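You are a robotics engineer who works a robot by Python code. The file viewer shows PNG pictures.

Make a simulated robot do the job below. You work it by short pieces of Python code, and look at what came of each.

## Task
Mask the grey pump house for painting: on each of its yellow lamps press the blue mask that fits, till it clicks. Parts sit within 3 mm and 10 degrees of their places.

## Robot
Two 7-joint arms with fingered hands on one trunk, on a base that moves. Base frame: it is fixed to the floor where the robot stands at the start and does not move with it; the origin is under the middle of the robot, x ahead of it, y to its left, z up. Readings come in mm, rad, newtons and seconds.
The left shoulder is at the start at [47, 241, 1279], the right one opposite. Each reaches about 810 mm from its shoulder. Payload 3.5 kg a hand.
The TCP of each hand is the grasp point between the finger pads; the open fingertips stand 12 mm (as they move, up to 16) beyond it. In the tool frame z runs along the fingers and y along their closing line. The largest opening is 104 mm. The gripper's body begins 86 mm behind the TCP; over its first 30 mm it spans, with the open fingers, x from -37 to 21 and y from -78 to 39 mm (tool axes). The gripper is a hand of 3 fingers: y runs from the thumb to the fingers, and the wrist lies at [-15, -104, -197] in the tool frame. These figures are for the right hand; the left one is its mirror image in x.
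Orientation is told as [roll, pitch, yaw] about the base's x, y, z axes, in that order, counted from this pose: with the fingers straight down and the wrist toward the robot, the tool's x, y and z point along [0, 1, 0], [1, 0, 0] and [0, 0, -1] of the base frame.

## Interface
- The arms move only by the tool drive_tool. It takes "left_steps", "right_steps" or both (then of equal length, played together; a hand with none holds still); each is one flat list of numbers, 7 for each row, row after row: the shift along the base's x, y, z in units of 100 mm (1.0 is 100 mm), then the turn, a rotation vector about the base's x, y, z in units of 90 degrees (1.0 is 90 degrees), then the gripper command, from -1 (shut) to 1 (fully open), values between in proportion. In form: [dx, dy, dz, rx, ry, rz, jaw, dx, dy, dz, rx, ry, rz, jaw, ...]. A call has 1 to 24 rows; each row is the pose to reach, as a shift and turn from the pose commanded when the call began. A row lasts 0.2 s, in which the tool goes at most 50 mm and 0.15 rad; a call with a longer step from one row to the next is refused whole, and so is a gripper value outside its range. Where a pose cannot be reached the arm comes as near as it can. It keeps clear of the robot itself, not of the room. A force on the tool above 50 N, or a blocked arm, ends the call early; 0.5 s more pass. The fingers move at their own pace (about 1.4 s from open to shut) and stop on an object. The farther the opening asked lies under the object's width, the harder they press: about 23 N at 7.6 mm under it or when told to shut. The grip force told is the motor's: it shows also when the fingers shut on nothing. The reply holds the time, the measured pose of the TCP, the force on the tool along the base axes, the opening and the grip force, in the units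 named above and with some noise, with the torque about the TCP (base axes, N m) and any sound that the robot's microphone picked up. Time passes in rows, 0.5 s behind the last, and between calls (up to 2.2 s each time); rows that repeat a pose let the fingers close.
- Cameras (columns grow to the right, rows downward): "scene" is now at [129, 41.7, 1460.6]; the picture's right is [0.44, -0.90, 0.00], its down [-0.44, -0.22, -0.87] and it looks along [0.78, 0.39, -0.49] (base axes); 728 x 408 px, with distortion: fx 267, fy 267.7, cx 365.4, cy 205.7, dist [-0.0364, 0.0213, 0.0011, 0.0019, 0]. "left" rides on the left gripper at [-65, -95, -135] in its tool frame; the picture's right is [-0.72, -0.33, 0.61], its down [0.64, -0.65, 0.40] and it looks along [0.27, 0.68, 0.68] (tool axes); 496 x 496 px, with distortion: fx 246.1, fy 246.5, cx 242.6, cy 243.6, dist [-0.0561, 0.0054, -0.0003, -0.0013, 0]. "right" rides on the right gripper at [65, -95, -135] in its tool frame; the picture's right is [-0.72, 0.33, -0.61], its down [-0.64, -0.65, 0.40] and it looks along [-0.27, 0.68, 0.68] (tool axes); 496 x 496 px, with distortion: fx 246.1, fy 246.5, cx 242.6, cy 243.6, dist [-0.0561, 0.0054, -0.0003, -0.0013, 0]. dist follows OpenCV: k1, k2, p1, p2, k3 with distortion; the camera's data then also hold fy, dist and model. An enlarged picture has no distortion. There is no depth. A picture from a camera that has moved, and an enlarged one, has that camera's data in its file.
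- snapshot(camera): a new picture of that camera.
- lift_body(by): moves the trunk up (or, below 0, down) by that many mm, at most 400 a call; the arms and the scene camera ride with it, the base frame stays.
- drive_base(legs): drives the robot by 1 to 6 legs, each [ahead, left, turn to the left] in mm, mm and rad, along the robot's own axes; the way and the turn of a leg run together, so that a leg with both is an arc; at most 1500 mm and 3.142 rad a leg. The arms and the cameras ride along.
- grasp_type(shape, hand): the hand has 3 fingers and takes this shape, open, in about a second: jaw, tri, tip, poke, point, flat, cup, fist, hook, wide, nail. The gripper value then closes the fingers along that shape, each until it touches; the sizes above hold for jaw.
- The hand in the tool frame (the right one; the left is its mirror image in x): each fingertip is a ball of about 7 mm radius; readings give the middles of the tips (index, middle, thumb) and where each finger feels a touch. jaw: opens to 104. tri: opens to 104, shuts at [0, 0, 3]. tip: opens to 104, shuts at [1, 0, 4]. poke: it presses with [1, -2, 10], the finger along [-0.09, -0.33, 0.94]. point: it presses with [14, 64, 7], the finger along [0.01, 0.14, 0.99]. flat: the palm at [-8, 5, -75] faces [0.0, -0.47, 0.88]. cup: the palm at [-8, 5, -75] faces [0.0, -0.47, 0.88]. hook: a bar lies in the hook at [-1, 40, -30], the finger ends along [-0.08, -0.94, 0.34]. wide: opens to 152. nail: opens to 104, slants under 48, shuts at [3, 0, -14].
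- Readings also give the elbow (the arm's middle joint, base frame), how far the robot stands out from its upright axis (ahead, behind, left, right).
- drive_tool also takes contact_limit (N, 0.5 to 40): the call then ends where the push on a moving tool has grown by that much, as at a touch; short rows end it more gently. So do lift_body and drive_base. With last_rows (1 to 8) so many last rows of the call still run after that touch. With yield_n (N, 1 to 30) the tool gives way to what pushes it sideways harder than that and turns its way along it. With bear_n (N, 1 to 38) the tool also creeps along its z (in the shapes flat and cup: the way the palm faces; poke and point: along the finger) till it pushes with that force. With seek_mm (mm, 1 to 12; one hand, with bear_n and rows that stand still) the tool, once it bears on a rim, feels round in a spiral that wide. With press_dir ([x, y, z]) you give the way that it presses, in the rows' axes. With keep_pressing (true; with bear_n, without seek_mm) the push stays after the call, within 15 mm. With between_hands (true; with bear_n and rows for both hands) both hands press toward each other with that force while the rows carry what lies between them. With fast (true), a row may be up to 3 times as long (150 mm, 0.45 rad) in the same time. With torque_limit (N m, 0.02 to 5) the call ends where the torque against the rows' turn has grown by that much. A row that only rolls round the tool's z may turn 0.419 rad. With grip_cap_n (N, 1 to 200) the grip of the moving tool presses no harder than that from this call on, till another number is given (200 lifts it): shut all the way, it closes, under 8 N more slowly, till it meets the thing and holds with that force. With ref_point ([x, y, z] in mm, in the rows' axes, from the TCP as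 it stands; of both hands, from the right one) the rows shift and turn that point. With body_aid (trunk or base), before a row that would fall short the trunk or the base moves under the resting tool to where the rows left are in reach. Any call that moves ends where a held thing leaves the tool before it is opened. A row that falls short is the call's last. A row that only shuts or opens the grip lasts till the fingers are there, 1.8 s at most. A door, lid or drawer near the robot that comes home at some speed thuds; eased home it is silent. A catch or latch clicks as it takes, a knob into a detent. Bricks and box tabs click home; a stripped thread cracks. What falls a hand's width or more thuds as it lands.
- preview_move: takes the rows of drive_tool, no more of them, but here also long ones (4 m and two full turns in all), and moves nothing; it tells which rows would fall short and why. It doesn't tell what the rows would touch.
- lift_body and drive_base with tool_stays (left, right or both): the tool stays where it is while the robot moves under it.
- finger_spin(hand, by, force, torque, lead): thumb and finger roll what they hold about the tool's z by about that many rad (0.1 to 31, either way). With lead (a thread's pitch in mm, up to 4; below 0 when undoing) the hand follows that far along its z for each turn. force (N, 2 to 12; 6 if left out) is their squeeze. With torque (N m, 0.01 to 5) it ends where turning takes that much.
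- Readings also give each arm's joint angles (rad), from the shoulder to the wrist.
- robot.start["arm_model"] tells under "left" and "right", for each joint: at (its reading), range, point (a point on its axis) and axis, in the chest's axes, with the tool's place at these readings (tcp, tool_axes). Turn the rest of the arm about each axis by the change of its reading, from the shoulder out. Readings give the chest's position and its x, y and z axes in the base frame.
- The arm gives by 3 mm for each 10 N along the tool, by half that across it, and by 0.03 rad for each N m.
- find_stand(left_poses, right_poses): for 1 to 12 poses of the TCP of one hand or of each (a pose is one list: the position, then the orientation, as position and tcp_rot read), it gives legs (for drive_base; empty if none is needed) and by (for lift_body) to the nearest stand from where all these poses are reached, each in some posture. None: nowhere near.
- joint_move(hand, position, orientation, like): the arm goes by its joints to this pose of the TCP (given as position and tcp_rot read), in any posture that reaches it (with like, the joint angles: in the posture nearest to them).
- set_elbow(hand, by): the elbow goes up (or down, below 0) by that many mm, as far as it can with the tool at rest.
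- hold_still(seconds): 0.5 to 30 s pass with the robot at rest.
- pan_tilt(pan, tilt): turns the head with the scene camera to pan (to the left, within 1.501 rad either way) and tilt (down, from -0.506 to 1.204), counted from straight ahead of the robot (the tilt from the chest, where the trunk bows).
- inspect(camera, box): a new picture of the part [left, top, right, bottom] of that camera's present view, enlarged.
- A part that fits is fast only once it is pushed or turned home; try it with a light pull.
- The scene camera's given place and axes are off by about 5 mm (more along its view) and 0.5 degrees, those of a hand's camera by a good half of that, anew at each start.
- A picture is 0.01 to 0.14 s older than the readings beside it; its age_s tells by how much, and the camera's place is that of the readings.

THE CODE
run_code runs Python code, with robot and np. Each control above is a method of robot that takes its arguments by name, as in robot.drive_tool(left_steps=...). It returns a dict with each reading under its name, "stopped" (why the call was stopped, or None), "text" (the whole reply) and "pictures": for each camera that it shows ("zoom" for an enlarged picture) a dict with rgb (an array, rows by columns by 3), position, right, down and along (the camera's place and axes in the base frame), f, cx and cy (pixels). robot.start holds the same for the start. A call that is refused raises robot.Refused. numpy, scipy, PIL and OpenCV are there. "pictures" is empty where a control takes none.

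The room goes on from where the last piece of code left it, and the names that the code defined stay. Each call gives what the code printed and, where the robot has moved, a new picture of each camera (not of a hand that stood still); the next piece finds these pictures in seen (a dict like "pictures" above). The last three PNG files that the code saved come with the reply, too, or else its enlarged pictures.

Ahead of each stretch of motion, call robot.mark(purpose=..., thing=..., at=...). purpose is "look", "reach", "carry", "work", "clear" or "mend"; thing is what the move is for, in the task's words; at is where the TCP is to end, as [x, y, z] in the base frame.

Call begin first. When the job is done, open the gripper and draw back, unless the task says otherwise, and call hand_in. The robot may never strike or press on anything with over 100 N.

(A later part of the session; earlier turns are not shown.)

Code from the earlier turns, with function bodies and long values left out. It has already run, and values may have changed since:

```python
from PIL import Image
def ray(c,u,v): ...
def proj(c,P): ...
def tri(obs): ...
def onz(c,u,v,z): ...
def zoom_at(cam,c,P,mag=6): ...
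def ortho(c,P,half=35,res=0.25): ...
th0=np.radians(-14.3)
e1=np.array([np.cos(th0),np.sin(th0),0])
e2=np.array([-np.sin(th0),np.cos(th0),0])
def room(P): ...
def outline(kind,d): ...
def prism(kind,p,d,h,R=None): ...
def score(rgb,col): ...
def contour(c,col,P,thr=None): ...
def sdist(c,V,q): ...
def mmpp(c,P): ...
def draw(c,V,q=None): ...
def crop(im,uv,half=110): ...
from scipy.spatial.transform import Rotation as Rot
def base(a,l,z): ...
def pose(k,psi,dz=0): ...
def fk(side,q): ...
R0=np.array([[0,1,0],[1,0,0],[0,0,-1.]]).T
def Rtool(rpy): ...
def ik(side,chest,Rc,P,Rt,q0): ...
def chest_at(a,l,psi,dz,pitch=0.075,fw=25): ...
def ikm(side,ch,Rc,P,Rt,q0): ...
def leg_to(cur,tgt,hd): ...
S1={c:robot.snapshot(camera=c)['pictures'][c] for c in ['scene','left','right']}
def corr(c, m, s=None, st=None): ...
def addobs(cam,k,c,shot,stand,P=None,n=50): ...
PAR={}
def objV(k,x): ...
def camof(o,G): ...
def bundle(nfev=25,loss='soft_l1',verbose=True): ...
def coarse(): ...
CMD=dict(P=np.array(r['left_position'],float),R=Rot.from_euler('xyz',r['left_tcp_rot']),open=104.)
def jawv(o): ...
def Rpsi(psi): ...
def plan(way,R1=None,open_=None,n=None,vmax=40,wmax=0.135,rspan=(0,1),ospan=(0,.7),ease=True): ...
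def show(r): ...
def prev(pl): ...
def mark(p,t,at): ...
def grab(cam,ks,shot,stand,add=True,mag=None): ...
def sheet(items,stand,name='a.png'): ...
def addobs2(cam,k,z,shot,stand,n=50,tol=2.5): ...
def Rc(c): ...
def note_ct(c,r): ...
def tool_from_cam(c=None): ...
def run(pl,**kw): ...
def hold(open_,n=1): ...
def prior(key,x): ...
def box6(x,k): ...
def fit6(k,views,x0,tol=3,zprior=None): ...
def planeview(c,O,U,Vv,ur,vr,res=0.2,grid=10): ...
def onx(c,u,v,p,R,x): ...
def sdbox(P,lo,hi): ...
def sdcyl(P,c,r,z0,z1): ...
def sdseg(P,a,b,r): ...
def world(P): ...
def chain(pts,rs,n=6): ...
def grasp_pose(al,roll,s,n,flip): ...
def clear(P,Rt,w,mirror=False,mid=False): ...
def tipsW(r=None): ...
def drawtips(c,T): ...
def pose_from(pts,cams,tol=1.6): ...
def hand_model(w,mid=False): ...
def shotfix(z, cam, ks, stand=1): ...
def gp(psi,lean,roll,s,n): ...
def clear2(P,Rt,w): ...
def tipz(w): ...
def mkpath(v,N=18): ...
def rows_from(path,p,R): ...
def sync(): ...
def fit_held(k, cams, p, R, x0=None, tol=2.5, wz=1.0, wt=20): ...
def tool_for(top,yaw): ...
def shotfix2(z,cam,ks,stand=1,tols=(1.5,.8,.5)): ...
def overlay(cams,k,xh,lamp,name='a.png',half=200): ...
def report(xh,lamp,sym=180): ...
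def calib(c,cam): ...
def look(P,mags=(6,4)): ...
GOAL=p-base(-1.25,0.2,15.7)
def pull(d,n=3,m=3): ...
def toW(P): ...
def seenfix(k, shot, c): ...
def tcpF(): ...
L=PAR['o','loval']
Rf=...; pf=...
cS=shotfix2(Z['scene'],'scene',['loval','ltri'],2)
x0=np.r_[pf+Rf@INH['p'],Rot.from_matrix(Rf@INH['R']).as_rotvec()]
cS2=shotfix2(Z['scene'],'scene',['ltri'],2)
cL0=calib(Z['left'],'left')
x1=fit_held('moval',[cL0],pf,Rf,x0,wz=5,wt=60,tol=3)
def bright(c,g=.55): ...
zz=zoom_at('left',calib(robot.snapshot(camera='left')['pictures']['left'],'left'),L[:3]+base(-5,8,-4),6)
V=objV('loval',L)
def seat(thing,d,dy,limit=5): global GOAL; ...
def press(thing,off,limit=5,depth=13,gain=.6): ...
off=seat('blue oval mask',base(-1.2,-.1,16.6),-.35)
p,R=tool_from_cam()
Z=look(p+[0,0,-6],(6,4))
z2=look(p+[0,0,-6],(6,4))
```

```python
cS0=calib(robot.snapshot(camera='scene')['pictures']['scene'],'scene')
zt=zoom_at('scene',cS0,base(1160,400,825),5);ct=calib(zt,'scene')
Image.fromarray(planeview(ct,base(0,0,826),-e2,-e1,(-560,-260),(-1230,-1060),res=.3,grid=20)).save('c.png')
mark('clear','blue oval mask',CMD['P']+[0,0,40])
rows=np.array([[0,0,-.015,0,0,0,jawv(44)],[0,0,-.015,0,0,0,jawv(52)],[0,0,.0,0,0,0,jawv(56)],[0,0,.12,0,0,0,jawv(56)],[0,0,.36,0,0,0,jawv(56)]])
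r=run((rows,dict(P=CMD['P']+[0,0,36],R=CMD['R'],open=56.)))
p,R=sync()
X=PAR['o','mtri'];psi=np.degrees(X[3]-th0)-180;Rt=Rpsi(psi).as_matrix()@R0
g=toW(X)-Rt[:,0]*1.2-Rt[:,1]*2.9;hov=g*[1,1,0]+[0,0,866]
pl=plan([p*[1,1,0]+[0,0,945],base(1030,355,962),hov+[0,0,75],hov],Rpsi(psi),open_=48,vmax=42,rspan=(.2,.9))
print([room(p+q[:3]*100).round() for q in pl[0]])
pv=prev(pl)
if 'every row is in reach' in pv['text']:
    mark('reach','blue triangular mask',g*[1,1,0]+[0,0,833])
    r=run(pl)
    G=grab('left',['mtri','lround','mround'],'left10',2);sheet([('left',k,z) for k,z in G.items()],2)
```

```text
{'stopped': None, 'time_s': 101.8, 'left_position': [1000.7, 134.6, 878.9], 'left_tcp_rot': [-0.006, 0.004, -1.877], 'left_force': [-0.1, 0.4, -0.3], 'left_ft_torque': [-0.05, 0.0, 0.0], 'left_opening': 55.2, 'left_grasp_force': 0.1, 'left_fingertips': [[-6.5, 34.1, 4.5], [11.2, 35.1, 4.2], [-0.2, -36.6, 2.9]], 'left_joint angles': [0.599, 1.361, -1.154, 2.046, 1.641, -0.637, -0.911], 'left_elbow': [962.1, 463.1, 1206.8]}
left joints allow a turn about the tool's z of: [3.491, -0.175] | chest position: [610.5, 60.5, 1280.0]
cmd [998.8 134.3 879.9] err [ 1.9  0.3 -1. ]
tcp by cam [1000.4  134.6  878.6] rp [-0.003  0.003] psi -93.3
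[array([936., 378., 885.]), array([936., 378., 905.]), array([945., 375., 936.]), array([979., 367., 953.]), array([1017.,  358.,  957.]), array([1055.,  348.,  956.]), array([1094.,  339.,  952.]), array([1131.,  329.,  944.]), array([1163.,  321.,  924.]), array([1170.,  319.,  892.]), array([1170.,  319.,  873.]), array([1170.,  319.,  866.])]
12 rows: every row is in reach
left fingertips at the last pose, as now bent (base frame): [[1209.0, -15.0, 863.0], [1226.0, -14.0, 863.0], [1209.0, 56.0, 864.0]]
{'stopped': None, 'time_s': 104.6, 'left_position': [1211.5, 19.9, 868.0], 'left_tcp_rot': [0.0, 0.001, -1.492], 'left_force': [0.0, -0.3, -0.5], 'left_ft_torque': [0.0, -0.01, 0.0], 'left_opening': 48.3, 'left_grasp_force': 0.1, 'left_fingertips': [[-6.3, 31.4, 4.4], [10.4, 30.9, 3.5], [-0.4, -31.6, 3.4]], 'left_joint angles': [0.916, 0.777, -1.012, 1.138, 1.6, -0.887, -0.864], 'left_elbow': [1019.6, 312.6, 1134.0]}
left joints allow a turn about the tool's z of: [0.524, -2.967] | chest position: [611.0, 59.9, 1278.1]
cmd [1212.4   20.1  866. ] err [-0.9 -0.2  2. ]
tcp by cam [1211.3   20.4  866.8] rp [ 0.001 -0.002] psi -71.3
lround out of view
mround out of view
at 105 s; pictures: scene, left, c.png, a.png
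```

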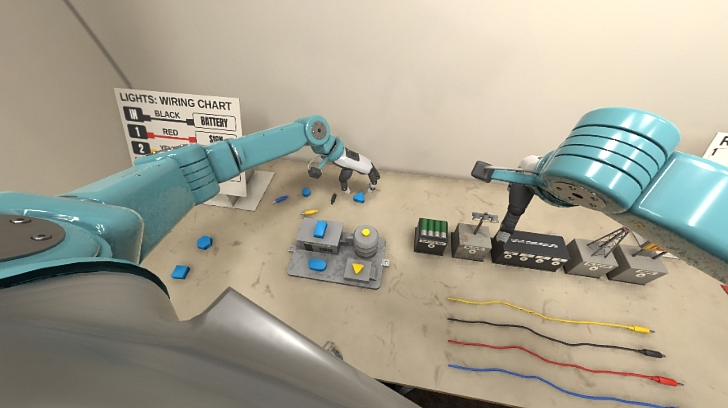

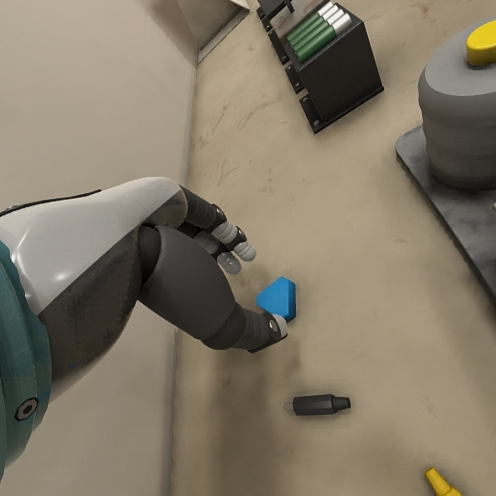

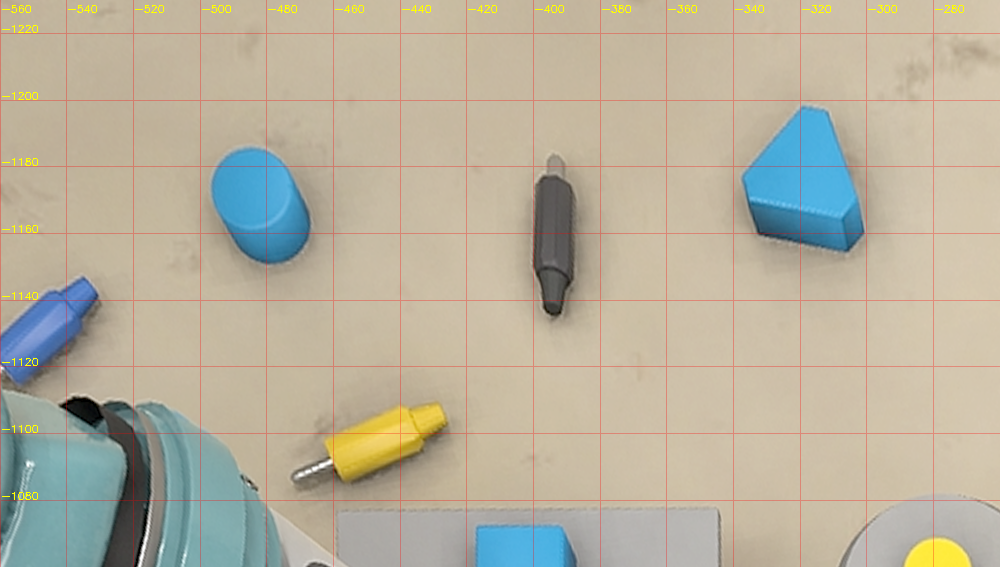

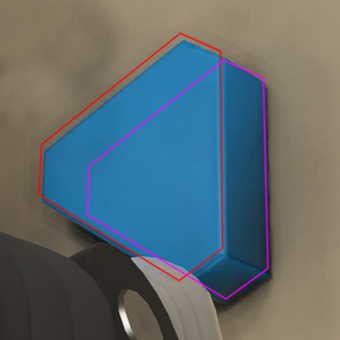

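```python
def locate(k,z,zfix=None):
    # pose of a mask lying on the table, in the frame of this shot's reading
    X=PAR['o',k];c=corr(z,PAR['m','left']);x0=np.r_[toW(X),0,0,X[3]]
    if zfix: x0[2]=zfix
    p,R=tool_from_cam();return fit_held(k,[c],p,R,x0,wz=1.5,wt=80,tol=3)
xm=locate('mtri',G['mtri']);print(room(xm[:3]),np.degrees(xm[5]-th0))
p,R=tool_from_cam();bias=p-CMD['P']
g=xm[:3]-R[:,0]*1.2-R[:,1]*2.9;g[2]=833.2
mark('reach','blue triangular mask',g)
r=run(plan([g-bias+[0,0,14],g-bias+[0,0,4]],n=4,open_=42))
p,R=tool_from_cam();off=p-g;print('off',R.T@off)
w=CMD['P']-off*[.5,.5,1]
r=run(plan([w+[0,0,1.5],w-[0,0,.6]],n=4,ease=False),contact_limit=2.5)
p,R=tool_from_cam();print('off',R.T@(p-g))
Z=look(X[:3],(6,4.5));Image.fromarray(drawtips(corr(Z['left'],PAR['m','left']),tipsW())).save('b.png');Image.fromarray(Z['scene']['rgb']).save('c.png')
xm=locate('mtri',Z['left'])
```

```text
held: d [ 0.25  0.86 -0.34] [ 0.1  0.  -0.1] in tool [ 2.56  2.35 32.06] n [ 0.002  0.003 -1.   ] [143]
[1171.994  317.531  834.704] 108.942409490431
{'stopped': None, 'time_s': 105.9, 'left_position': [1213.2, 20.6, 838.1], 'left_tcp_rot': [0.0, 0.001, -1.492], 'left_force': [-0.1, -0.1, 0.8], 'left_ft_torque': [-0.01, 0.02, -0.02], 'left_opening': 41.3, 'left_grasp_force': 0.1, 'left_fingertips': [[-6.3, 28.2, 3.8], [11.3, 27.9, 4.0], [0.6, -28.7, 3.1]], 'left_joint angles': [0.901, 0.717, -1.031, 1.014, 1.649, -0.846, -0.974], 'left_elbow': [1011.9, 296.3, 1122.9]}
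left joints allow a turn about the tool's z of: [0.349, -0.349] | chest position: [610.8, 59.4, 1279.3]
cmd [1213.8   20.7  836.4] err [-0.6 -0.1  1.7]
tcp by cam [1214.    20.6  837.9] rp [ 0.002 -0.003] psi -71.2
off [ 1.24   0.542 -4.67 ]
{'stopped': None, 'time_s': 107.1, 'left_position': [1212.8, 20.8, 831.9], 'left_tcp_rot': [0.0, 0.001, -1.492], 'left_force': [0.7, 0.2, 1.0], 'left_ft_torque': [-0.01, -0.01, 0.02], 'left_opening': 41.5, 'left_grasp_force': 0.0, 'left_fingertips': [[-6.3, 28.2, 3.8], [11.3, 27.9, 4.0], [0.6, -28.7, 3.1]], 'left_joint angles': [0.895, 0.707, -1.028, 0.993, 1.653, -0.841, -0.99], 'left_elbow': [1017.2, 294.8, 1121.7]}
left joints allow a turn about the tool's z of: [0.349, -0.349] | chest position: [610.8, 59.4, 1279.2]
cmd [1213.2   20.9  831.2] err [-0.4 -0.1  0.7]
tcp by cam [1213.7   20.   832.9] rp [ 0.001 -0.   ] psi -71.3
off [0.904 1.117 0.27 ]
held: d [ 0.46 -0.03  0.48] [-0.   0.2 -0.2] in tool [ 0.44  2.68 -2.59] n [ 0.005  0.001 -1.   ] [115]
at 107 s; pictures: scene, left, b.png, c.png, a.png
```

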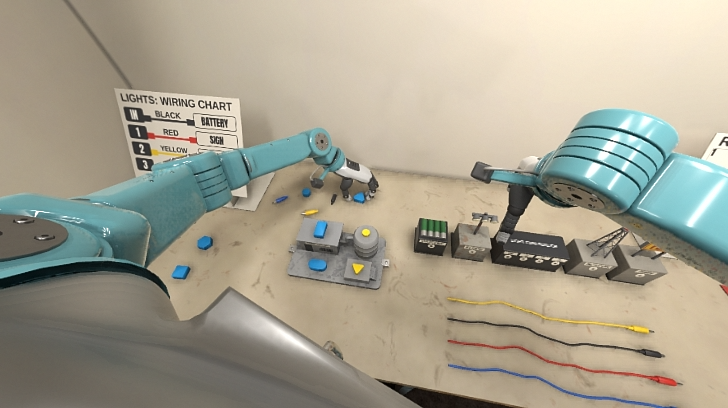

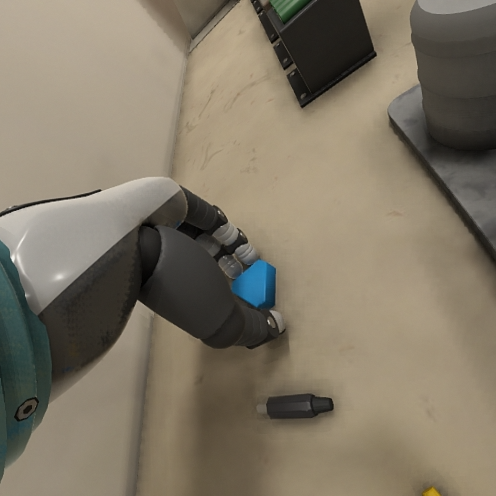

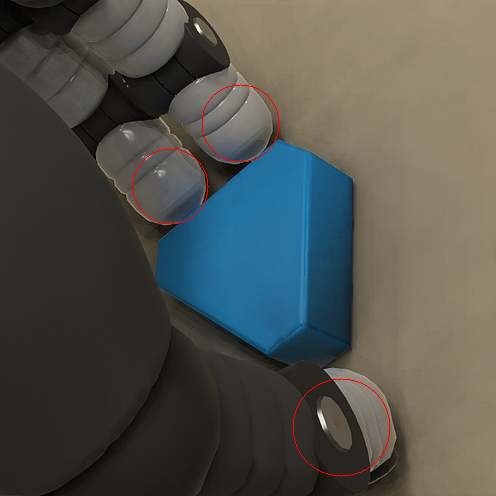

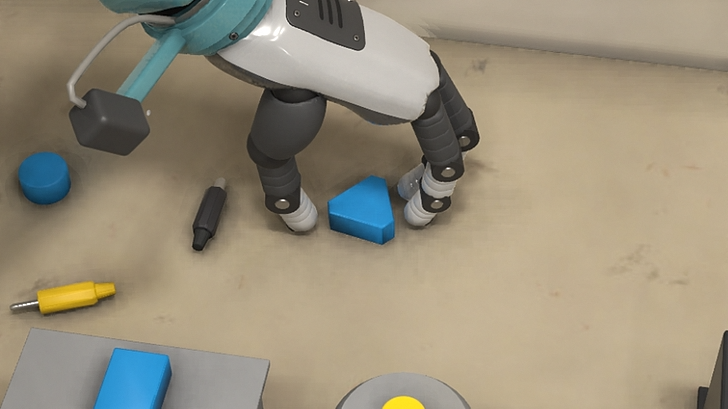

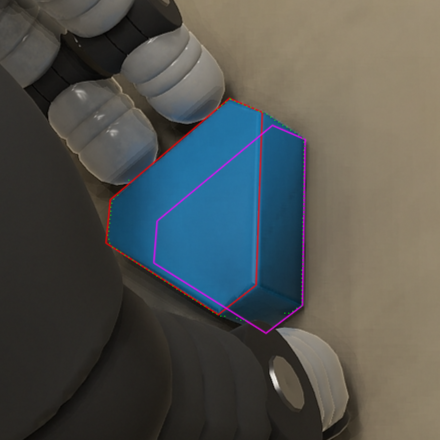

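```python
mark('reach','blue triangular mask',CMD['P'])
r=run(hold(18),grip_cap_n=10)
p,R=tool_from_cam();Z=look(X[:3],(6,4.5))
Image.fromarray(Z['left']['rgb']).save('b.png')
xh=fit_held('mtri',[corr(Z['left'],PAR['m','left'])],p,R,xm,wz=3,wt=60,tol=3)
INH=dict(p=R.T@(xh[:3]-p),R=R.T@Rot.from_rotvec(xh[3:]).as_matrix())
L=PAR['o','ltri'];Pt,Rt=tool_for(toW(L)+[0,0,12.5+17],L[3]-2*np.pi/3);e=Rot.from_matrix(Rt@R0.T).as_euler('xyz');print(room(Pt),e,np.degrees(e[2]-th0))
p,R=sync()
pl=plan([p+[0,0,95],base(1040,305,955),base(945,282,952),Pt+[0,0,35],Pt],Rot.from_euler('z',e[2]),vmax=32,rspan=(.12,.75))
print([room(p+q[:3]*100).round() for q in pl[0]])
pv=prev(pl)
```

```text
{'stopped': None, 'time_s': 108.0, 'left_position': [1212.7, 20.8, 831.8], 'left_tcp_rot': [0.0, 0.001, -1.492], 'left_force': [0.0, 0.2, 0.2], 'left_ft_torque': [0.01, -0.02, 0.01], 'left_opening': 28.0, 'left_grasp_force': 10.4, 'left_fingertips': [[-5.9, 21.3, 4.4], [10.9, 21.2, 4.5], [0.8, -21.1, 3.6]], 'left_joint angles': [0.895, 0.707, -1.028, 0.993, 1.653, -0.841, -0.99], 'left_elbow': [1017.2, 294.8, 1121.7]}
left_mean force: [0.16, 0.14, 0.06] | left_touch: [[-6.1, 15.8, 3.3], [10.4, 15.2, 4.2], [0.3, -15.8, 3.0]] | left joints allow a turn about the tool's z of: [0.349, -0.349] | chest position: [610.9, 59.4, 1279.2]
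cmd [1213.2   20.9  831.2] err [-0.5 -0.1  0.6]
tcp by cam [1213.6   20.   832.9] rp [ 0.001 -0.   ] psi -71.3
held: d [ 0.15 -0.94  0.04] [0.1 0.  1.6] in tool [ 0.56  3.66 -2.68] n [ 0.006  0.002 -1.   ] [151]
[939.884 281.05  882.756] [ 0.006 -0.002 -2.367] -121.3136957851188
[array([1171.,  319.,  837.]), array([1171.,  319.,  848.]), array([1171.,  319.,  868.]), array([1168.,  319.,  895.]), array([1153.,  317.,  921.]), array([1126.,  314.,  936.]), array([1097.,  311.,  943.]), array([1066.,  307.,  949.]), array([1036.,  302.,  952.]), array([1005.,  296.,  954.]), array([975., 289., 952.]), array([947., 283., 943.]), array([941., 281., 918.]), array([940., 281., 898.]), array([940., 281., 887.]), array([940., 281., 883.])]
16 rows: every row is in reach
left fingertips at the last pose, as now bent (base frame): [[961.0, 31.0, 878.0], [972.0, 19.0, 878.0], [995.0, 56.0, 879.0]]
at 108 s; pictures: scene, left, b.png, a.png
```

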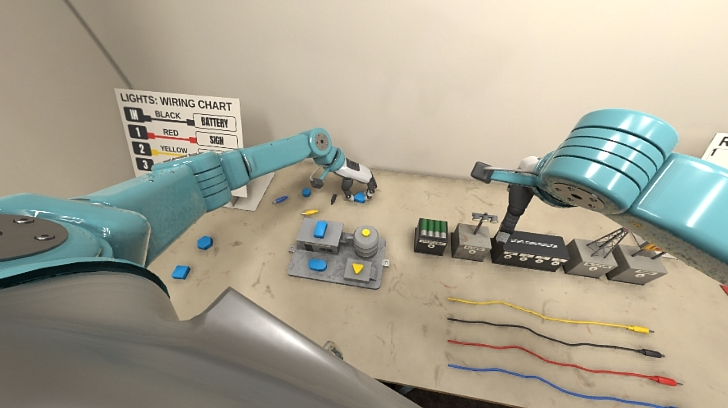

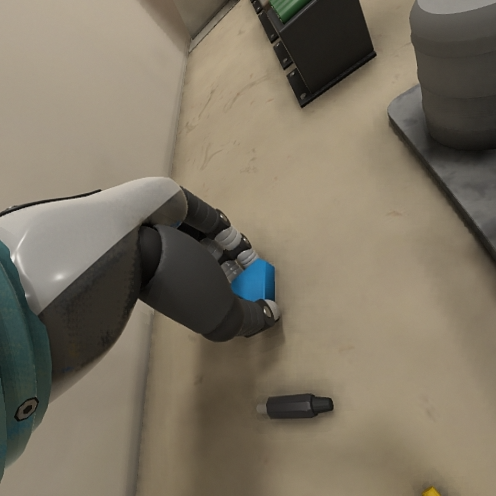

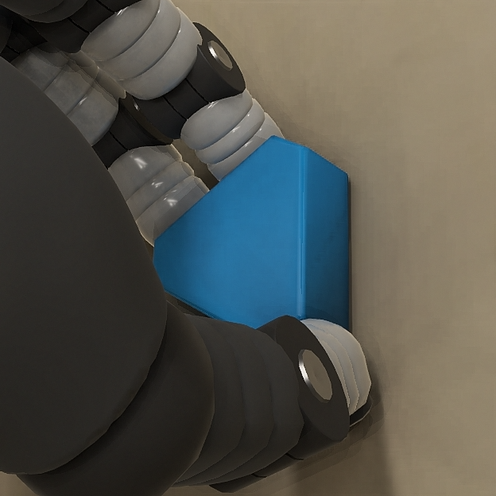

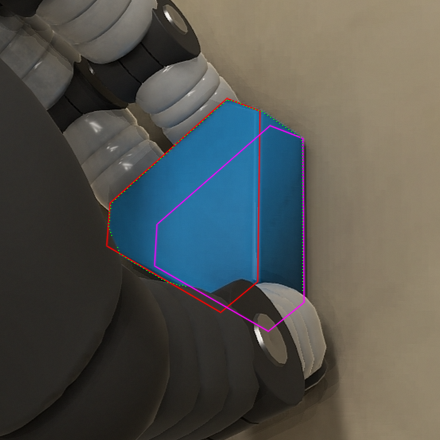

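```python
mark('carry','blue triangular mask',L[:3]+[0,0,2.3])
r=run(pl)
p,R=tool_from_cam();pf,Rf=tcpF()
Z=look(p+[0,0,-14],(6,3.8))
Image.fromarray(Z['scene']['rgb']).save('c.png')
if not r['stopped']:
    cL=shotfix2(Z['left'],'left',['ltri'],2,tols=(2.2,1,.5))
    x0=np.r_[pf+Rf@INH['p'],Rot.from_matrix(Rf@INH['R']).as_rotvec()]
    print('by kinematics:');report(x0,'ltri',120)
    xh=fit_held('mtri',[cL],pf,Rf,x0,wz=3,wt=50,tol=3);d,dy=report(xh,'ltri',120)
    overlay([cL],'mtri',xh,'ltri','b.png',240)
```

```text
{'stopped': None, 'time_s': 111.6, 'left_position': [980.1, 42.4, 881.8], 'left_tcp_rot': [0.0, 0.001, -2.362], 'left_force': [-0.4, -0.6, 0.3], 'left_ft_torque': [-0.02, -0.01, 0.03], 'left_opening': 27.6, 'left_grasp_force': 10.0, 'left_fingertips': [[-5.7, 20.1, 3.4], [11.5, 20.1, 3.7], [0.8, -21.1, 3.6]], 'left_joint angles': [0.778, 0.962, -1.138, 1.866, 1.62, -1.073, -1.136], 'left_elbow': [998.3, 370.1, 1139.5]}
left_touch: [[-5.7, 15.5, 3.6], [10.8, 15.0, 4.4], [0.2, -15.4, 3.6]] | left joints allow a turn about the tool's z of: [3.142, -2.967] | chest position: [610.9, 59.4, 1279.0]
cmd [980.2  40.2 882.8] err [-0.1  2.2 -1. ]
tcp by cam [980.2  41.5 881.2] rp [-0. -0.] psi -121.0
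left shot [ 0.11 -0.22 -0.01  0.29  0.22  0.09] {'ltri': 81}
by kinematics:
mask bottom - lamp top (room) [-0.31  1.29 15.57] dyaw 0.27 tilt [ 0.004 -0.005  1.   ]
held: d [-0.14  0.03 -0.02] [-0.1 -0.2 -0.4] in tool [ 0.45  3.74 -2.66] n [ 0.001  0.004 -1.   ] [123]
mask bottom - lamp top (room) [-0.4   1.27 15.55] dyaw -0.17 tilt [-0.    -0.004  1.   ]
at 112 s; pictures: scene, left, c.png, a.png, b.png
```

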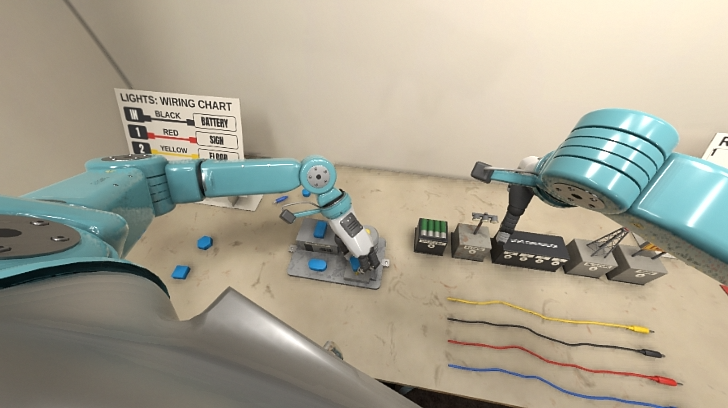

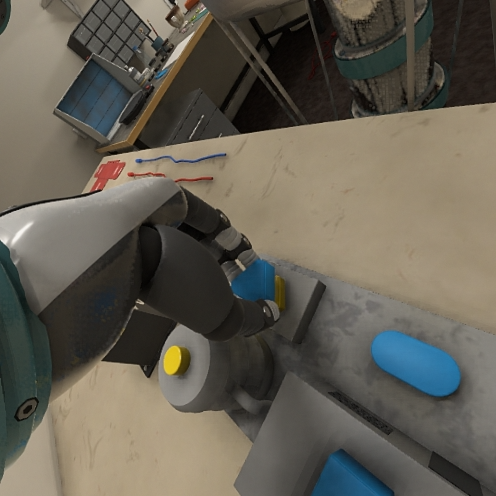

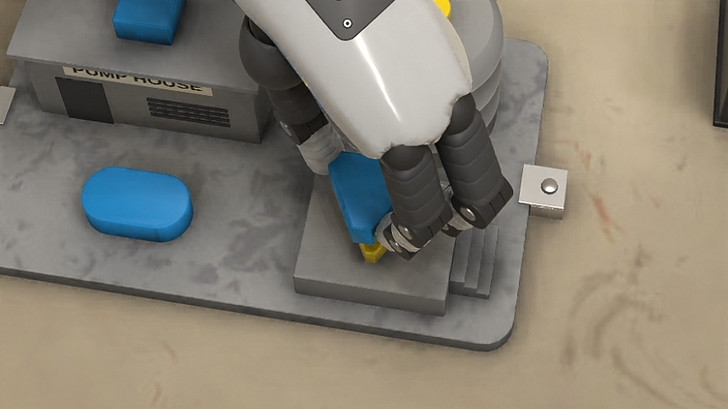

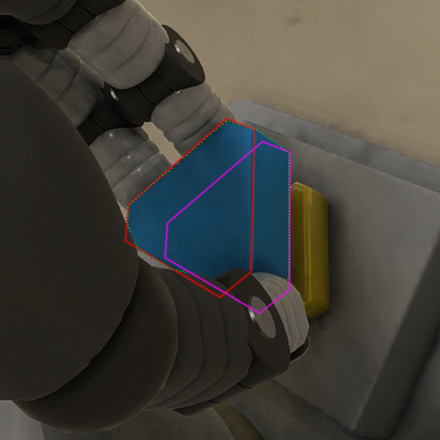

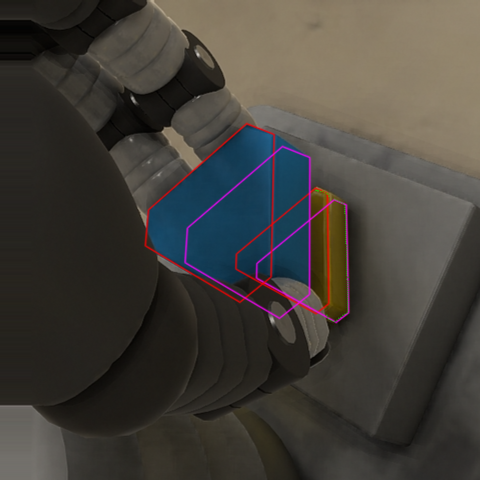

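```python
cS=shotfix2(Z['scene'],'scene',['ltri'],2)
xh=fit_held('mtri',[cL,cS],pf,Rf,x0,wz=.7,wt=40,tol=3);d,dy=report(xh,'ltri',120)
overlay([cL,cS],'mtri',xh,'ltri','b.png',200)
```

```text
scene shot [-0.02  0.05 -0.   -0.23 -0.1   0.03] {'ltri': 33}
held: d [-0.08  0.34  0.3 ] [-0.1 -0.1 -0.4] in tool [ 0.26  3.48 -2.99] n [ 0.003  0.003 -1.   ] [123, 131]
mask bottom - lamp top (room) [-0.45  1.6  15.87] dyaw -0.1 tilt [ 0.002 -0.004  1.   ]
at 112 s; pictures: a.png, b.png
```

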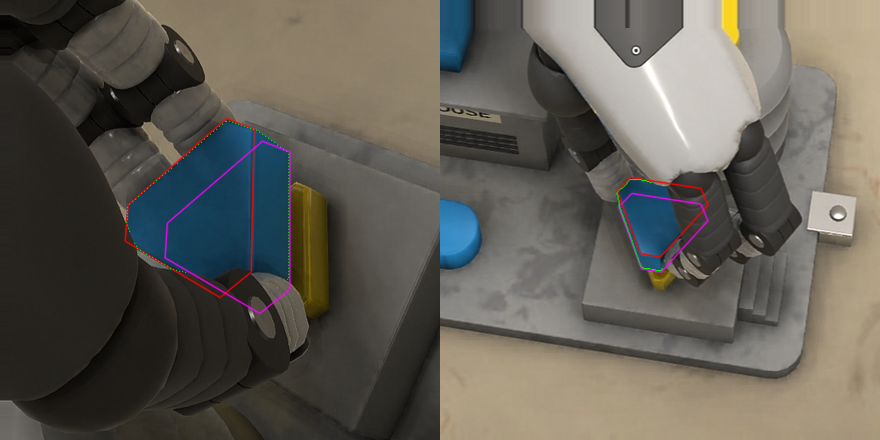

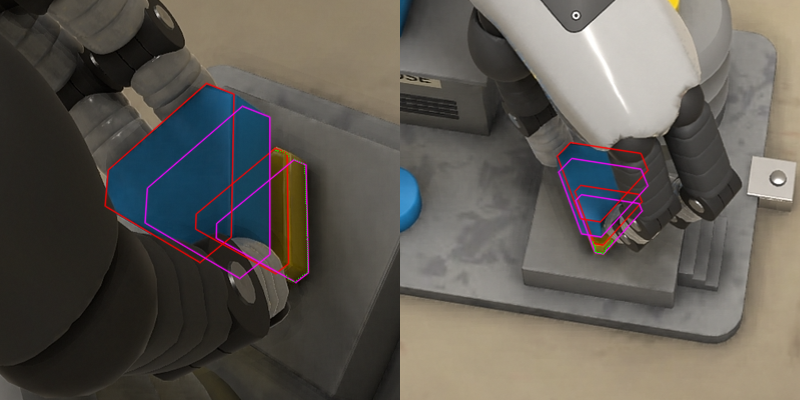

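```python
off=seat('blue triangular mask',base(-.42,1.45,15.7),-.1)
r=press('blue triangular mask',off)
p,R=tool_from_cam();Z=look(p+[0,0,-6],(6,4))
Image.fromarray(bright(Z['left'],.7)['rgb']).save('b.png');Image.fromarray(Z['scene']['rgb']).save('c.png')
```

```text
{'stopped': None, 'time_s': 112.7, 'left_position': [980.3, 39.7, 869.6], 'left_tcp_rot': [0.0, 0.003, -2.362], 'left_force': [0.2, 0.7, -1.1], 'left_ft_torque': [-0.04, 0.01, -0.03], 'left_opening': 27.6, 'left_grasp_force': 10.1, 'left_fingertips': [[-5.7, 20.1, 3.4], [11.5, 20.1, 3.7], [0.8, -21.1, 3.6]], 'left_joint angles': [0.761, 0.944, -1.147, 1.834, 1.609, -1.058, -1.157], 'left_elbow': [996.9, 368.2, 1130.5]}
left_touch: [[-6.0, 16.4, 4.0], [11.1, 16.0, 4.1], [-0.4, -15.6, 2.9]] | left joints allow a turn about the tool's z of: [3.142, -2.967] | chest position: [610.9, 59.4, 1279.0]
cmd [980.2  38.7 869.6] err [0.1 1.  0. ]
tcp by cam [980.3  40.7 869.3] rp [-0.     0.001] psi -121.0
off [-0.118  0.77   3.794]
{'stopped': "stopped in row 13 (left hand): the force on the tool changed by as much as was asked; the commanded pose now lies on the row's line, as far along as the tool got", 'time_s': 115.9, 'left_position': [981.1, 40.8, 857.0], 'left_tcp_rot': [-0.001, 0.003, -2.362], 'left_force': [0.4, 1.4, 2.0], 'left_ft_torque': [0.01, -0.02, 0.02], 'left_opening': 27.5, 'left_grasp_force': 10.3, 'left_fingertips': [[-5.7, 20.1, 3.4], [11.5, 20.1, 3.7], [0.8, -21.1, 3.6]], 'left_joint angles': [0.747, 0.927, -1.152, 1.803, 1.599, -1.047, -1.178], 'left_elbow': [995.1, 366.3, 1126.4]}
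left_touch: [[-6.6, 15.5, 4.5], [11.3, 14.7, 4.0], [-1.1, -15.2, 3.6]] | left joints allow a turn about the tool's z of: [3.142, -2.967] | chest position: [610.7, 59.5, 1278.9] | heard: snap | stopped in row 13 (left hand): the force on the tool changed by as much as was asked; the commanded pose now lies on the row's line, as far along as the tool got
cmd [981.1  40.8 857. ] err [0.9 2.6 1.4]
tcp by cam [979.8  38.5 857.8] rp [0.    0.001] psi -121.0
off [-0.055 -1.532 -7.753]
at 116 s; pictures: scene, left, b.png, c.png
```

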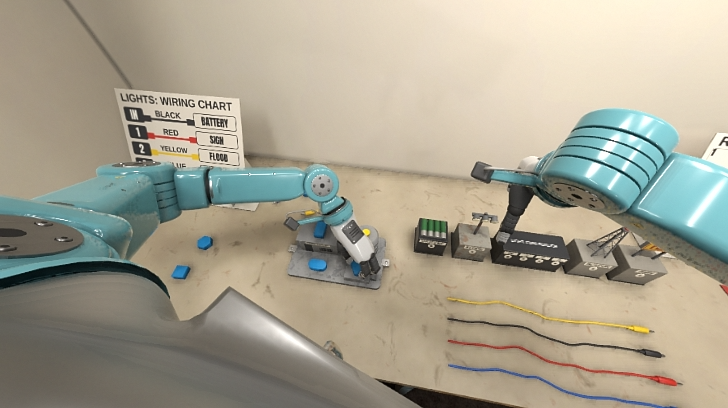

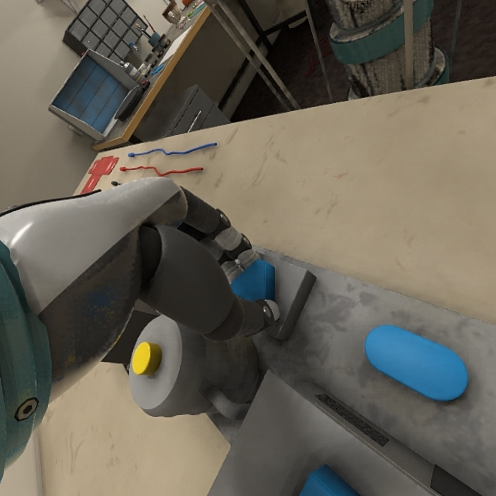

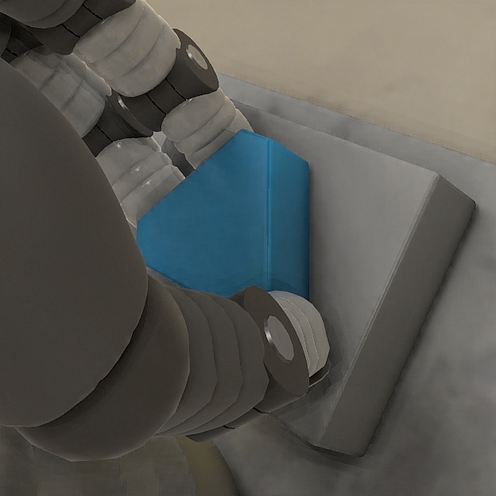

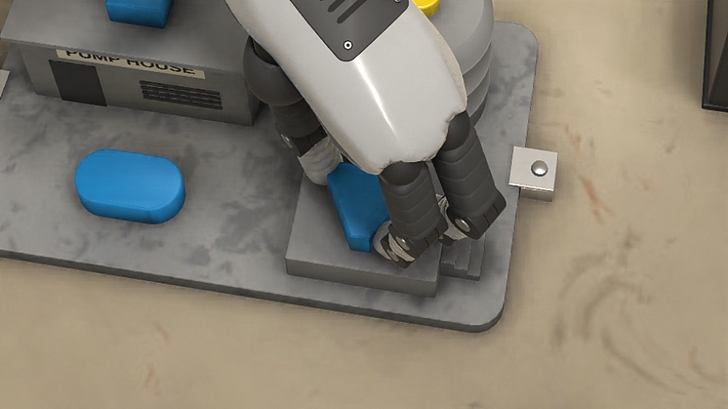

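```python
mark('work','blue triangular mask',CMD['P']+[0,0,3])
r=pull([0.1,0.5,3.0],3,3)
z2=look(p+[0,0,-6],(6,4))
Image.fromarray(np.hstack([Z['scene']['rgb'][90:320,230:500],z2['scene']['rgb'][90:320,230:500]])).resize((1080,460),Image.BICUBIC).save('c.png')
```

```text
{'stopped': None, 'time_s': 117.1, 'left_position': [979.2, 38.6, 860.2], 'left_tcp_rot': [0.0, 0.001, -2.362], 'left_force': [0.1, -0.1, -0.6], 'left_ft_torque': [0.0, -0.02, -0.03], 'left_opening': 27.4, 'left_grasp_force': 9.6, 'left_fingertips': [[-5.7, 20.1, 3.4], [11.5, 20.1, 3.7], [0.8, -21.1, 3.6]], 'left_joint angles': [0.749, 0.93, -1.148, 1.812, 1.602, -1.049, -1.175], 'left_elbow': [997.2, 363.0, 1129.0]}
left_mean force: [-0.39, -0.24, -3.3] | left_touch: [[-6.9, 16.0, 4.0], [10.3, 14.3, 3.7], [0.6, -15.0, 3.4]] | left joints allow a turn about the tool's z of: [3.142, -2.967] | chest position: [610.7, 59.4, 1279.0] | heard: pop
cmd [981.2  41.3 860. ] err [-2.  -2.7  0.2]
tcp by cam [979.8  39.8 861.1] rp [ 0.001 -0.001] psi -121.0
at 117 s; pictures: scene, left, c.png
```

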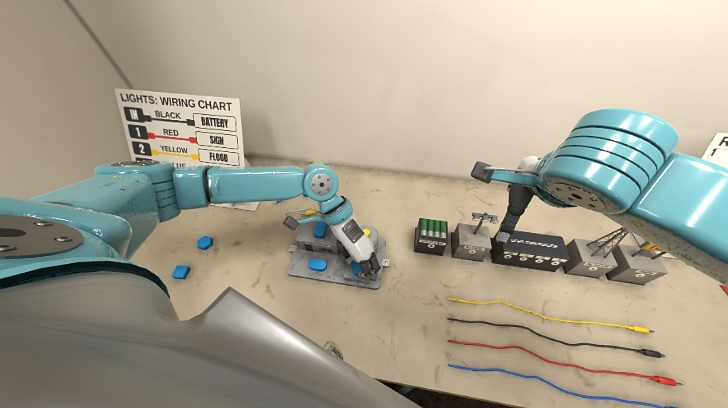

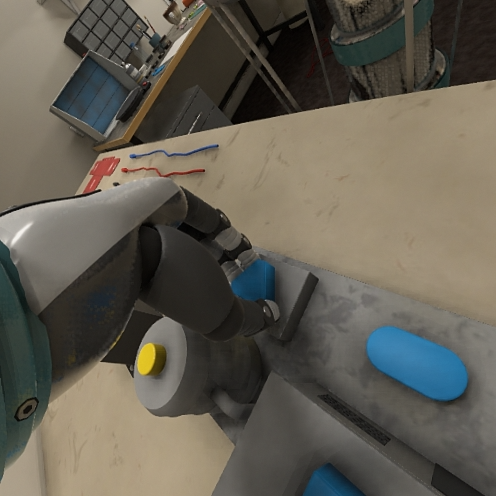

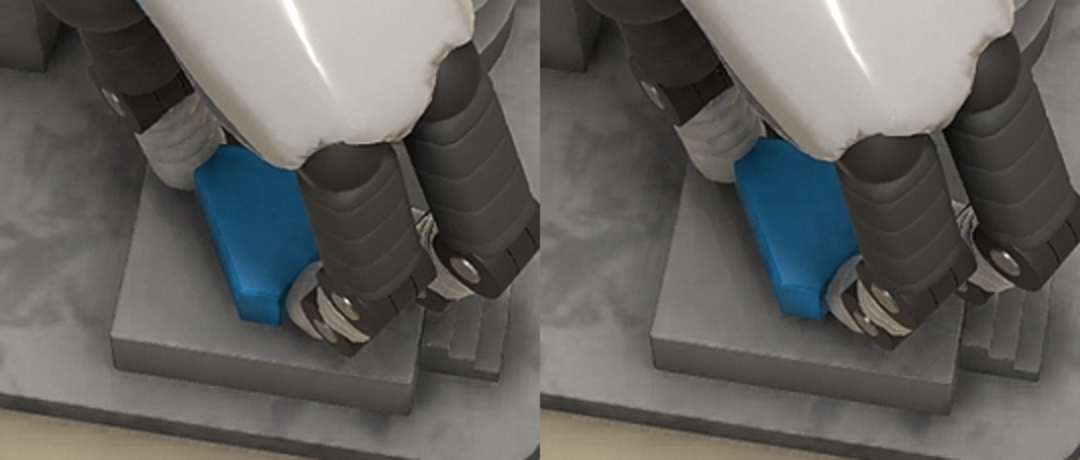

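```python
mark('work','blue triangular mask',GOAL+[0,0,2])
r=run(plan([CMD['P']+[0,-.3,7]],n=3))
p,R=tool_from_cam();off=p-GOAL-base(0,-.6,0);print('off',room(off))
r=press('blue triangular mask',off,limit=7,depth=14,gain=.4)
```

```text
{'stopped': None, 'time_s': 118.0, 'left_position': [980.2, 40.2, 868.4], 'left_tcp_rot': [0.0, 0.003, -2.362], 'left_force': [-0.4, -0.1, -0.4], 'left_ft_torque': [-0.01, 0.02, 0.03], 'left_opening': 27.4, 'left_grasp_force': 10.1, 'left_fingertips': [[-5.7, 20.1, 3.4], [11.5, 20.1, 3.7], [0.8, -21.1, 3.6]], 'left_joint angles': [0.757, 0.939, -1.141, 1.829, 1.606, -1.061, -1.159], 'left_elbow': [997.3, 366.5, 1130.5]}
left_touch: [[-6.5, 16.2, 3.9], [10.8, 15.0, 4.2], [0.8, -14.0, 2.3]] | left joints allow a turn about the tool's z of: [3.142, -2.967] | chest position: [610.9, 59.4, 1279.0]
cmd [981.2  41.  867. ] err [-1.  -0.8  1.4]
tcp by cam [982.2  39.8 869. ] rp [ 0.001 -0.002] psi -121.0
off [1.881 0.928 3.45 ]
{'stopped': "stopped in row 13 (left hand): the force on the tool changed by as much as was asked; the commanded pose now lies on the row's line, as far along as the tool got", 'time_s': 121.1, 'left_position': [979.2, 39.6, 857.9], 'left_tcp_rot': [0.0, 0.003, -2.362], 'left_force': [1.4, 0.8, 1.0], 'left_ft_torque': [0.0, 0.02, -0.02], 'left_opening': 26.7, 'left_grasp_force': 9.8, 'left_fingertips': [[-5.5, 19.8, 3.3], [10.1, 20.1, 3.9], [0.8, -21.1, 3.6]], 'left_joint angles': [0.744, 0.925, -1.147, 1.805, 1.597, -1.049, -1.178], 'left_elbow': [996.2, 365.2, 1126.5]}
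left_touch: [[-6.4, 14.9, 3.8], [9.8, 15.4, 5.1], [-0.4, -17.0, 4.2]] | left joints allow a turn about the tool's z of: [3.142, -2.967] | chest position: [610.8, 59.4, 1278.9] | heard: snap | stopped in row 13 (left hand): the force on the tool changed by as much as was asked; the commanded pose now lies on the row's line, as far along as the tool got
cmd [979.2  39.6 857.9] err [-1.2 -1.2  5.9]
tcp by cam [979.3  39.9 858. ] rp [0.    0.001] psi -121.1
off [-0.901 -0.26  -7.502]
at 121 s; pictures: scene, left
```

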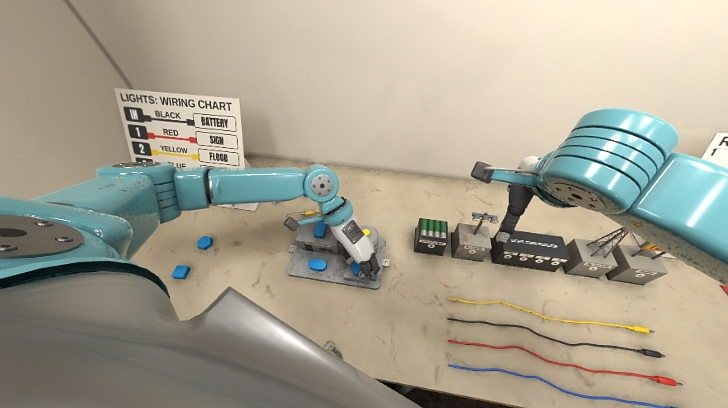

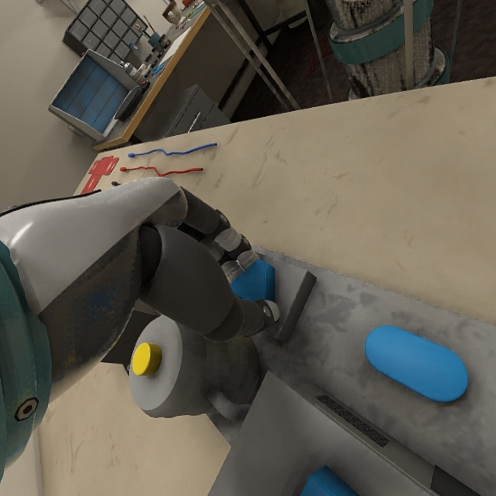

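```python
mark('work','blue triangular mask',CMD['P']+[0,0,1.3])
r=pull([0.2,0.1,1.3],2,4)
z2=look(p+[0,0,-6],(6,4))
Image.fromarray(np.hstack([Z['scene']['rgb'][90:320,230:500],z2['scene']['rgb'][90:320,230:500]])).resize((1080,460),Image.BICUBIC).save('c.png')
```

```text
{'stopped': None, 'time_s': 122.3, 'left_position': [979.2, 39.7, 858.2], 'left_tcp_rot': [0.0, 0.003, -2.362], 'left_force': [0.6, -0.4, -1.7], 'left_ft_torque': [-0.01, 0.01, 0.02], 'left_opening': 26.7, 'left_grasp_force': 10.0, 'left_fingertips': [[-5.5, 20.0, 3.9], [10.1, 20.1, 3.9], [0.8, -21.1, 3.6]], 'left_joint angles': [0.742, 0.927, -1.147, 1.805, 1.599, -1.049, -1.178], 'left_elbow': [994.8, 364.4, 1124.7]}
left_mean force: [0.32, 0.0, -2.27] | left_touch: [[-7.0, 15.1, 4.3], [9.7, 14.9, 3.9], [0.0, -16.0, 2.9]] | left joints allow a turn about the tool's z of: [3.142, -2.967] | chest position: [611.0, 59.4, 1278.9]
cmd [979.4  39.7 859.2] err [-0.2  0.  -1. ]
tcp by cam [979.4  40.  858.3] rp [ 0. -0.] psi -121.1
at 122 s; pictures: scene, c.png
```

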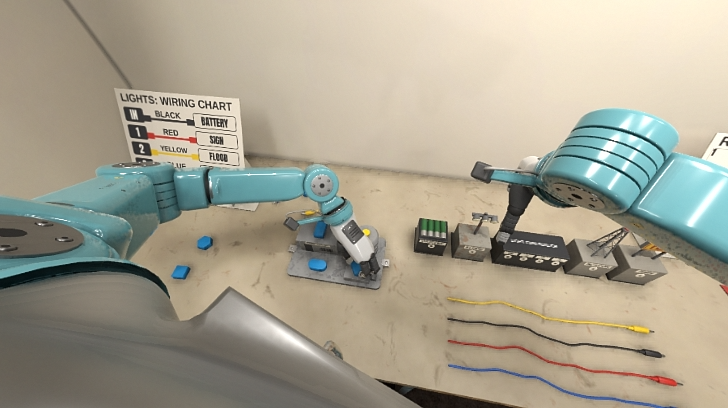

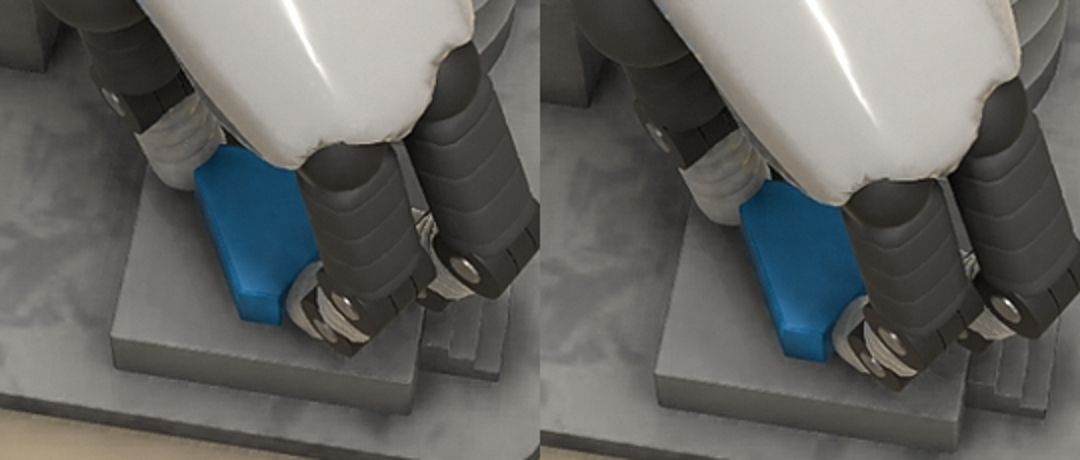

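```python
cS1=corr(S1['scene'],PAR['m','scene']);cS0=calib(robot.snapshot(camera='scene')['pictures']['scene'],'scene')
print('card TR',room(tri([(cS1,343,62),(cS0,239,98)])[0]),'BR',room(tri([(cS1,326,147),(cS0,247,196)])[0]))
mark('clear','blue triangular mask',CMD['P']+[0,0,40])
rows=np.array([[0,0,-.012,0,0,0,jawv(32)],[0,0,-.012,0,0,0,jawv(40)],[0,0,.0,0,0,0,jawv(44)],[0,0,.12,0,0,0,jawv(44)],[0,0,.36,0,0,0,jawv(44)]])
r=run((rows,dict(P=CMD['P']+[0,0,36],R=CMD['R'],open=44.)))
p,R=sync()
X=PAR['o','mround'];psi=-20;Rt=Rpsi(psi).as_matrix()@R0
g=toW(X)-Rt[:,0]*1.8;hov=g*[1,1,0]+[0,0,866]
pl=plan([p*[1,1,0]+[0,0,955],base(1030,365,960),hov+[0,0,70],hov],Rpsi(psi),open_=44,vmax=42,rspan=(.08,.85))
print([(room(p+q[:3]*100).round().tolist(),round(-121+q[5]*90)) for q in pl[0]])
pv=prev(pl)
```

```text
card TR [1201.641  611.63  1103.044] BR [1089.283  622.776  872.579]
{'stopped': None, 'time_s': 124.4, 'left_position': [979.3, 40.5, 896.3], 'left_tcp_rot': [0.0, 0.003, -2.362], 'left_force': [-0.7, 0.1, -0.1], 'left_ft_torque': [0.02, 0.01, -0.02], 'left_opening': 42.9, 'left_grasp_force': 0.1, 'left_fingertips': [[-6.2, 28.7, 4.2], [10.8, 28.7, 4.4], [0.0, -29.3, 3.1]], 'left_joint angles': [0.789, 0.969, -1.112, 1.897, 1.621, -1.103, -1.101], 'left_elbow': [1000.8, 370.4, 1141.1]}
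left joints allow a turn about the tool's z of: [2.793, -2.443] | chest position: [610.9, 59.5, 1278.9]
cmd [979.4  39.7 895.2] err [-0.1  0.8  1.1]
tcp by cam [981.3  40.1 896.9] rp [0.001 0.001] psi -121.0
[([941.0, 281.0, 900.0], -121), ([941.0, 281.0, 907.0], -121), ([941.0, 281.0, 921.0], -117), ([944.0, 284.0, 938.0], -110), ([958.0, 297.0, 952.0], -103), ([977.0, 315.0, 957.0], -95), ([996.0, 333.0, 958.0], -88), ([1016.0, 351.0, 958.0], -80), ([1035.0, 368.0, 956.0], -73), ([1055.0, 385.0, 954.0], -65), ([1075.0, 403.0, 952.0], -58), ([1095.0, 419.0, 948.0], -50), ([1115.0, 436.0, 944.0], -43), ([1135.0, 452.0, 938.0], -35), ([1153.0, 468.0, 927.0], -28), ([1163.0, 477.0, 908.0], -22), ([1165.0, 478.0, 890.0], -20), ([1165.0, 478.0, 877.0], -20), ([1165.0, 478.0, 869.0], -20), ([1165.0, 478.0, 866.0], -20)]
20 rows: every row is in reach
left fingertips at the last pose, as now bent (base frame): [[1266.0, 154.0, 860.0], [1275.0, 168.0, 860.0], [1221.0, 191.0, 861.0]]
at 124 s; pictures: scene, left
```

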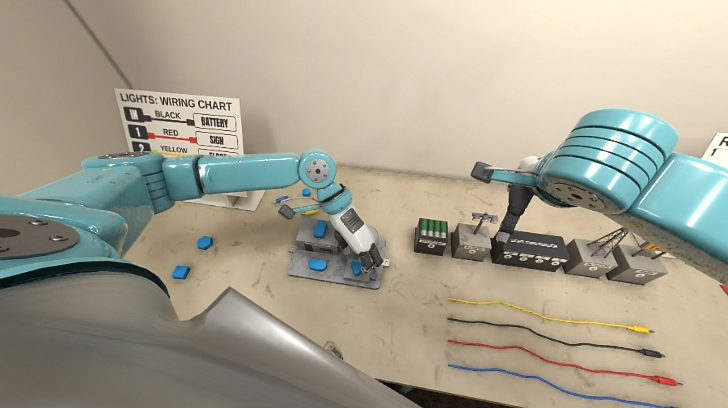

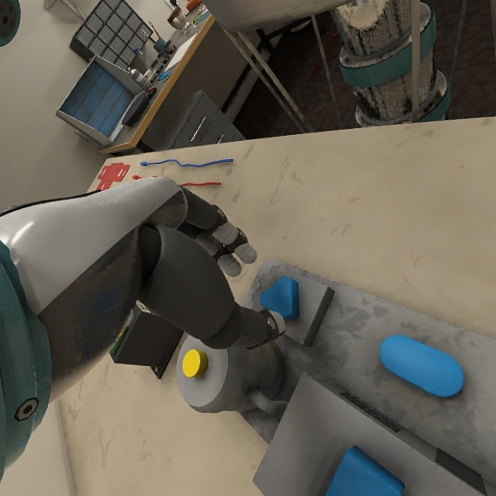

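```python
mark('reach','blue round mask',g*[1,1,0]+[0,0,833])
r=run(pl)
G=grab('left',['mround'],'left11',2)
xm=locate('mround',G['mround']);print(room(xm[:3]))
```

```text
{'stopped': None, 'time_s': 128.7, 'left_position': [1246.2, 175.7, 863.3], 'left_tcp_rot': [-0.009, -0.001, -0.598], 'left_force': [0.3, 0.1, 0.3], 'left_ft_torque': [-0.01, 0.02, -0.01], 'left_opening': 42.9, 'left_grasp_force': 0.0, 'left_fingertips': [[-6.2, 28.7, 4.2], [10.8, 28.7, 4.4], [0.0, -29.3, 3.1]], 'left_joint angles': [0.663, 1.175, -0.995, 1.506, 0.963, -0.586, 0.459], 'left_elbow': [983.2, 424.2, 1173.3]}
left joints allow a turn about the tool's z of: [0.0, -2.443] | chest position: [611.2, 60.0, 1278.4]
cmd [1247.2  175.5  866. ] err [-1.   0.2 -2.7]
tcp by cam [1245.6  174.9  863.4] rp [-0.009 -0.002] psi -20.0
held: d [-0.01  1.   -0.75] [ 0.  -0.   4.3] in tool [ 4.22  0.29 29.02] n [-0.01   0.003 -1.   ] [144]
[1165.54   480.731  834.352]
at 129 s; pictures: scene, left, a.png
```

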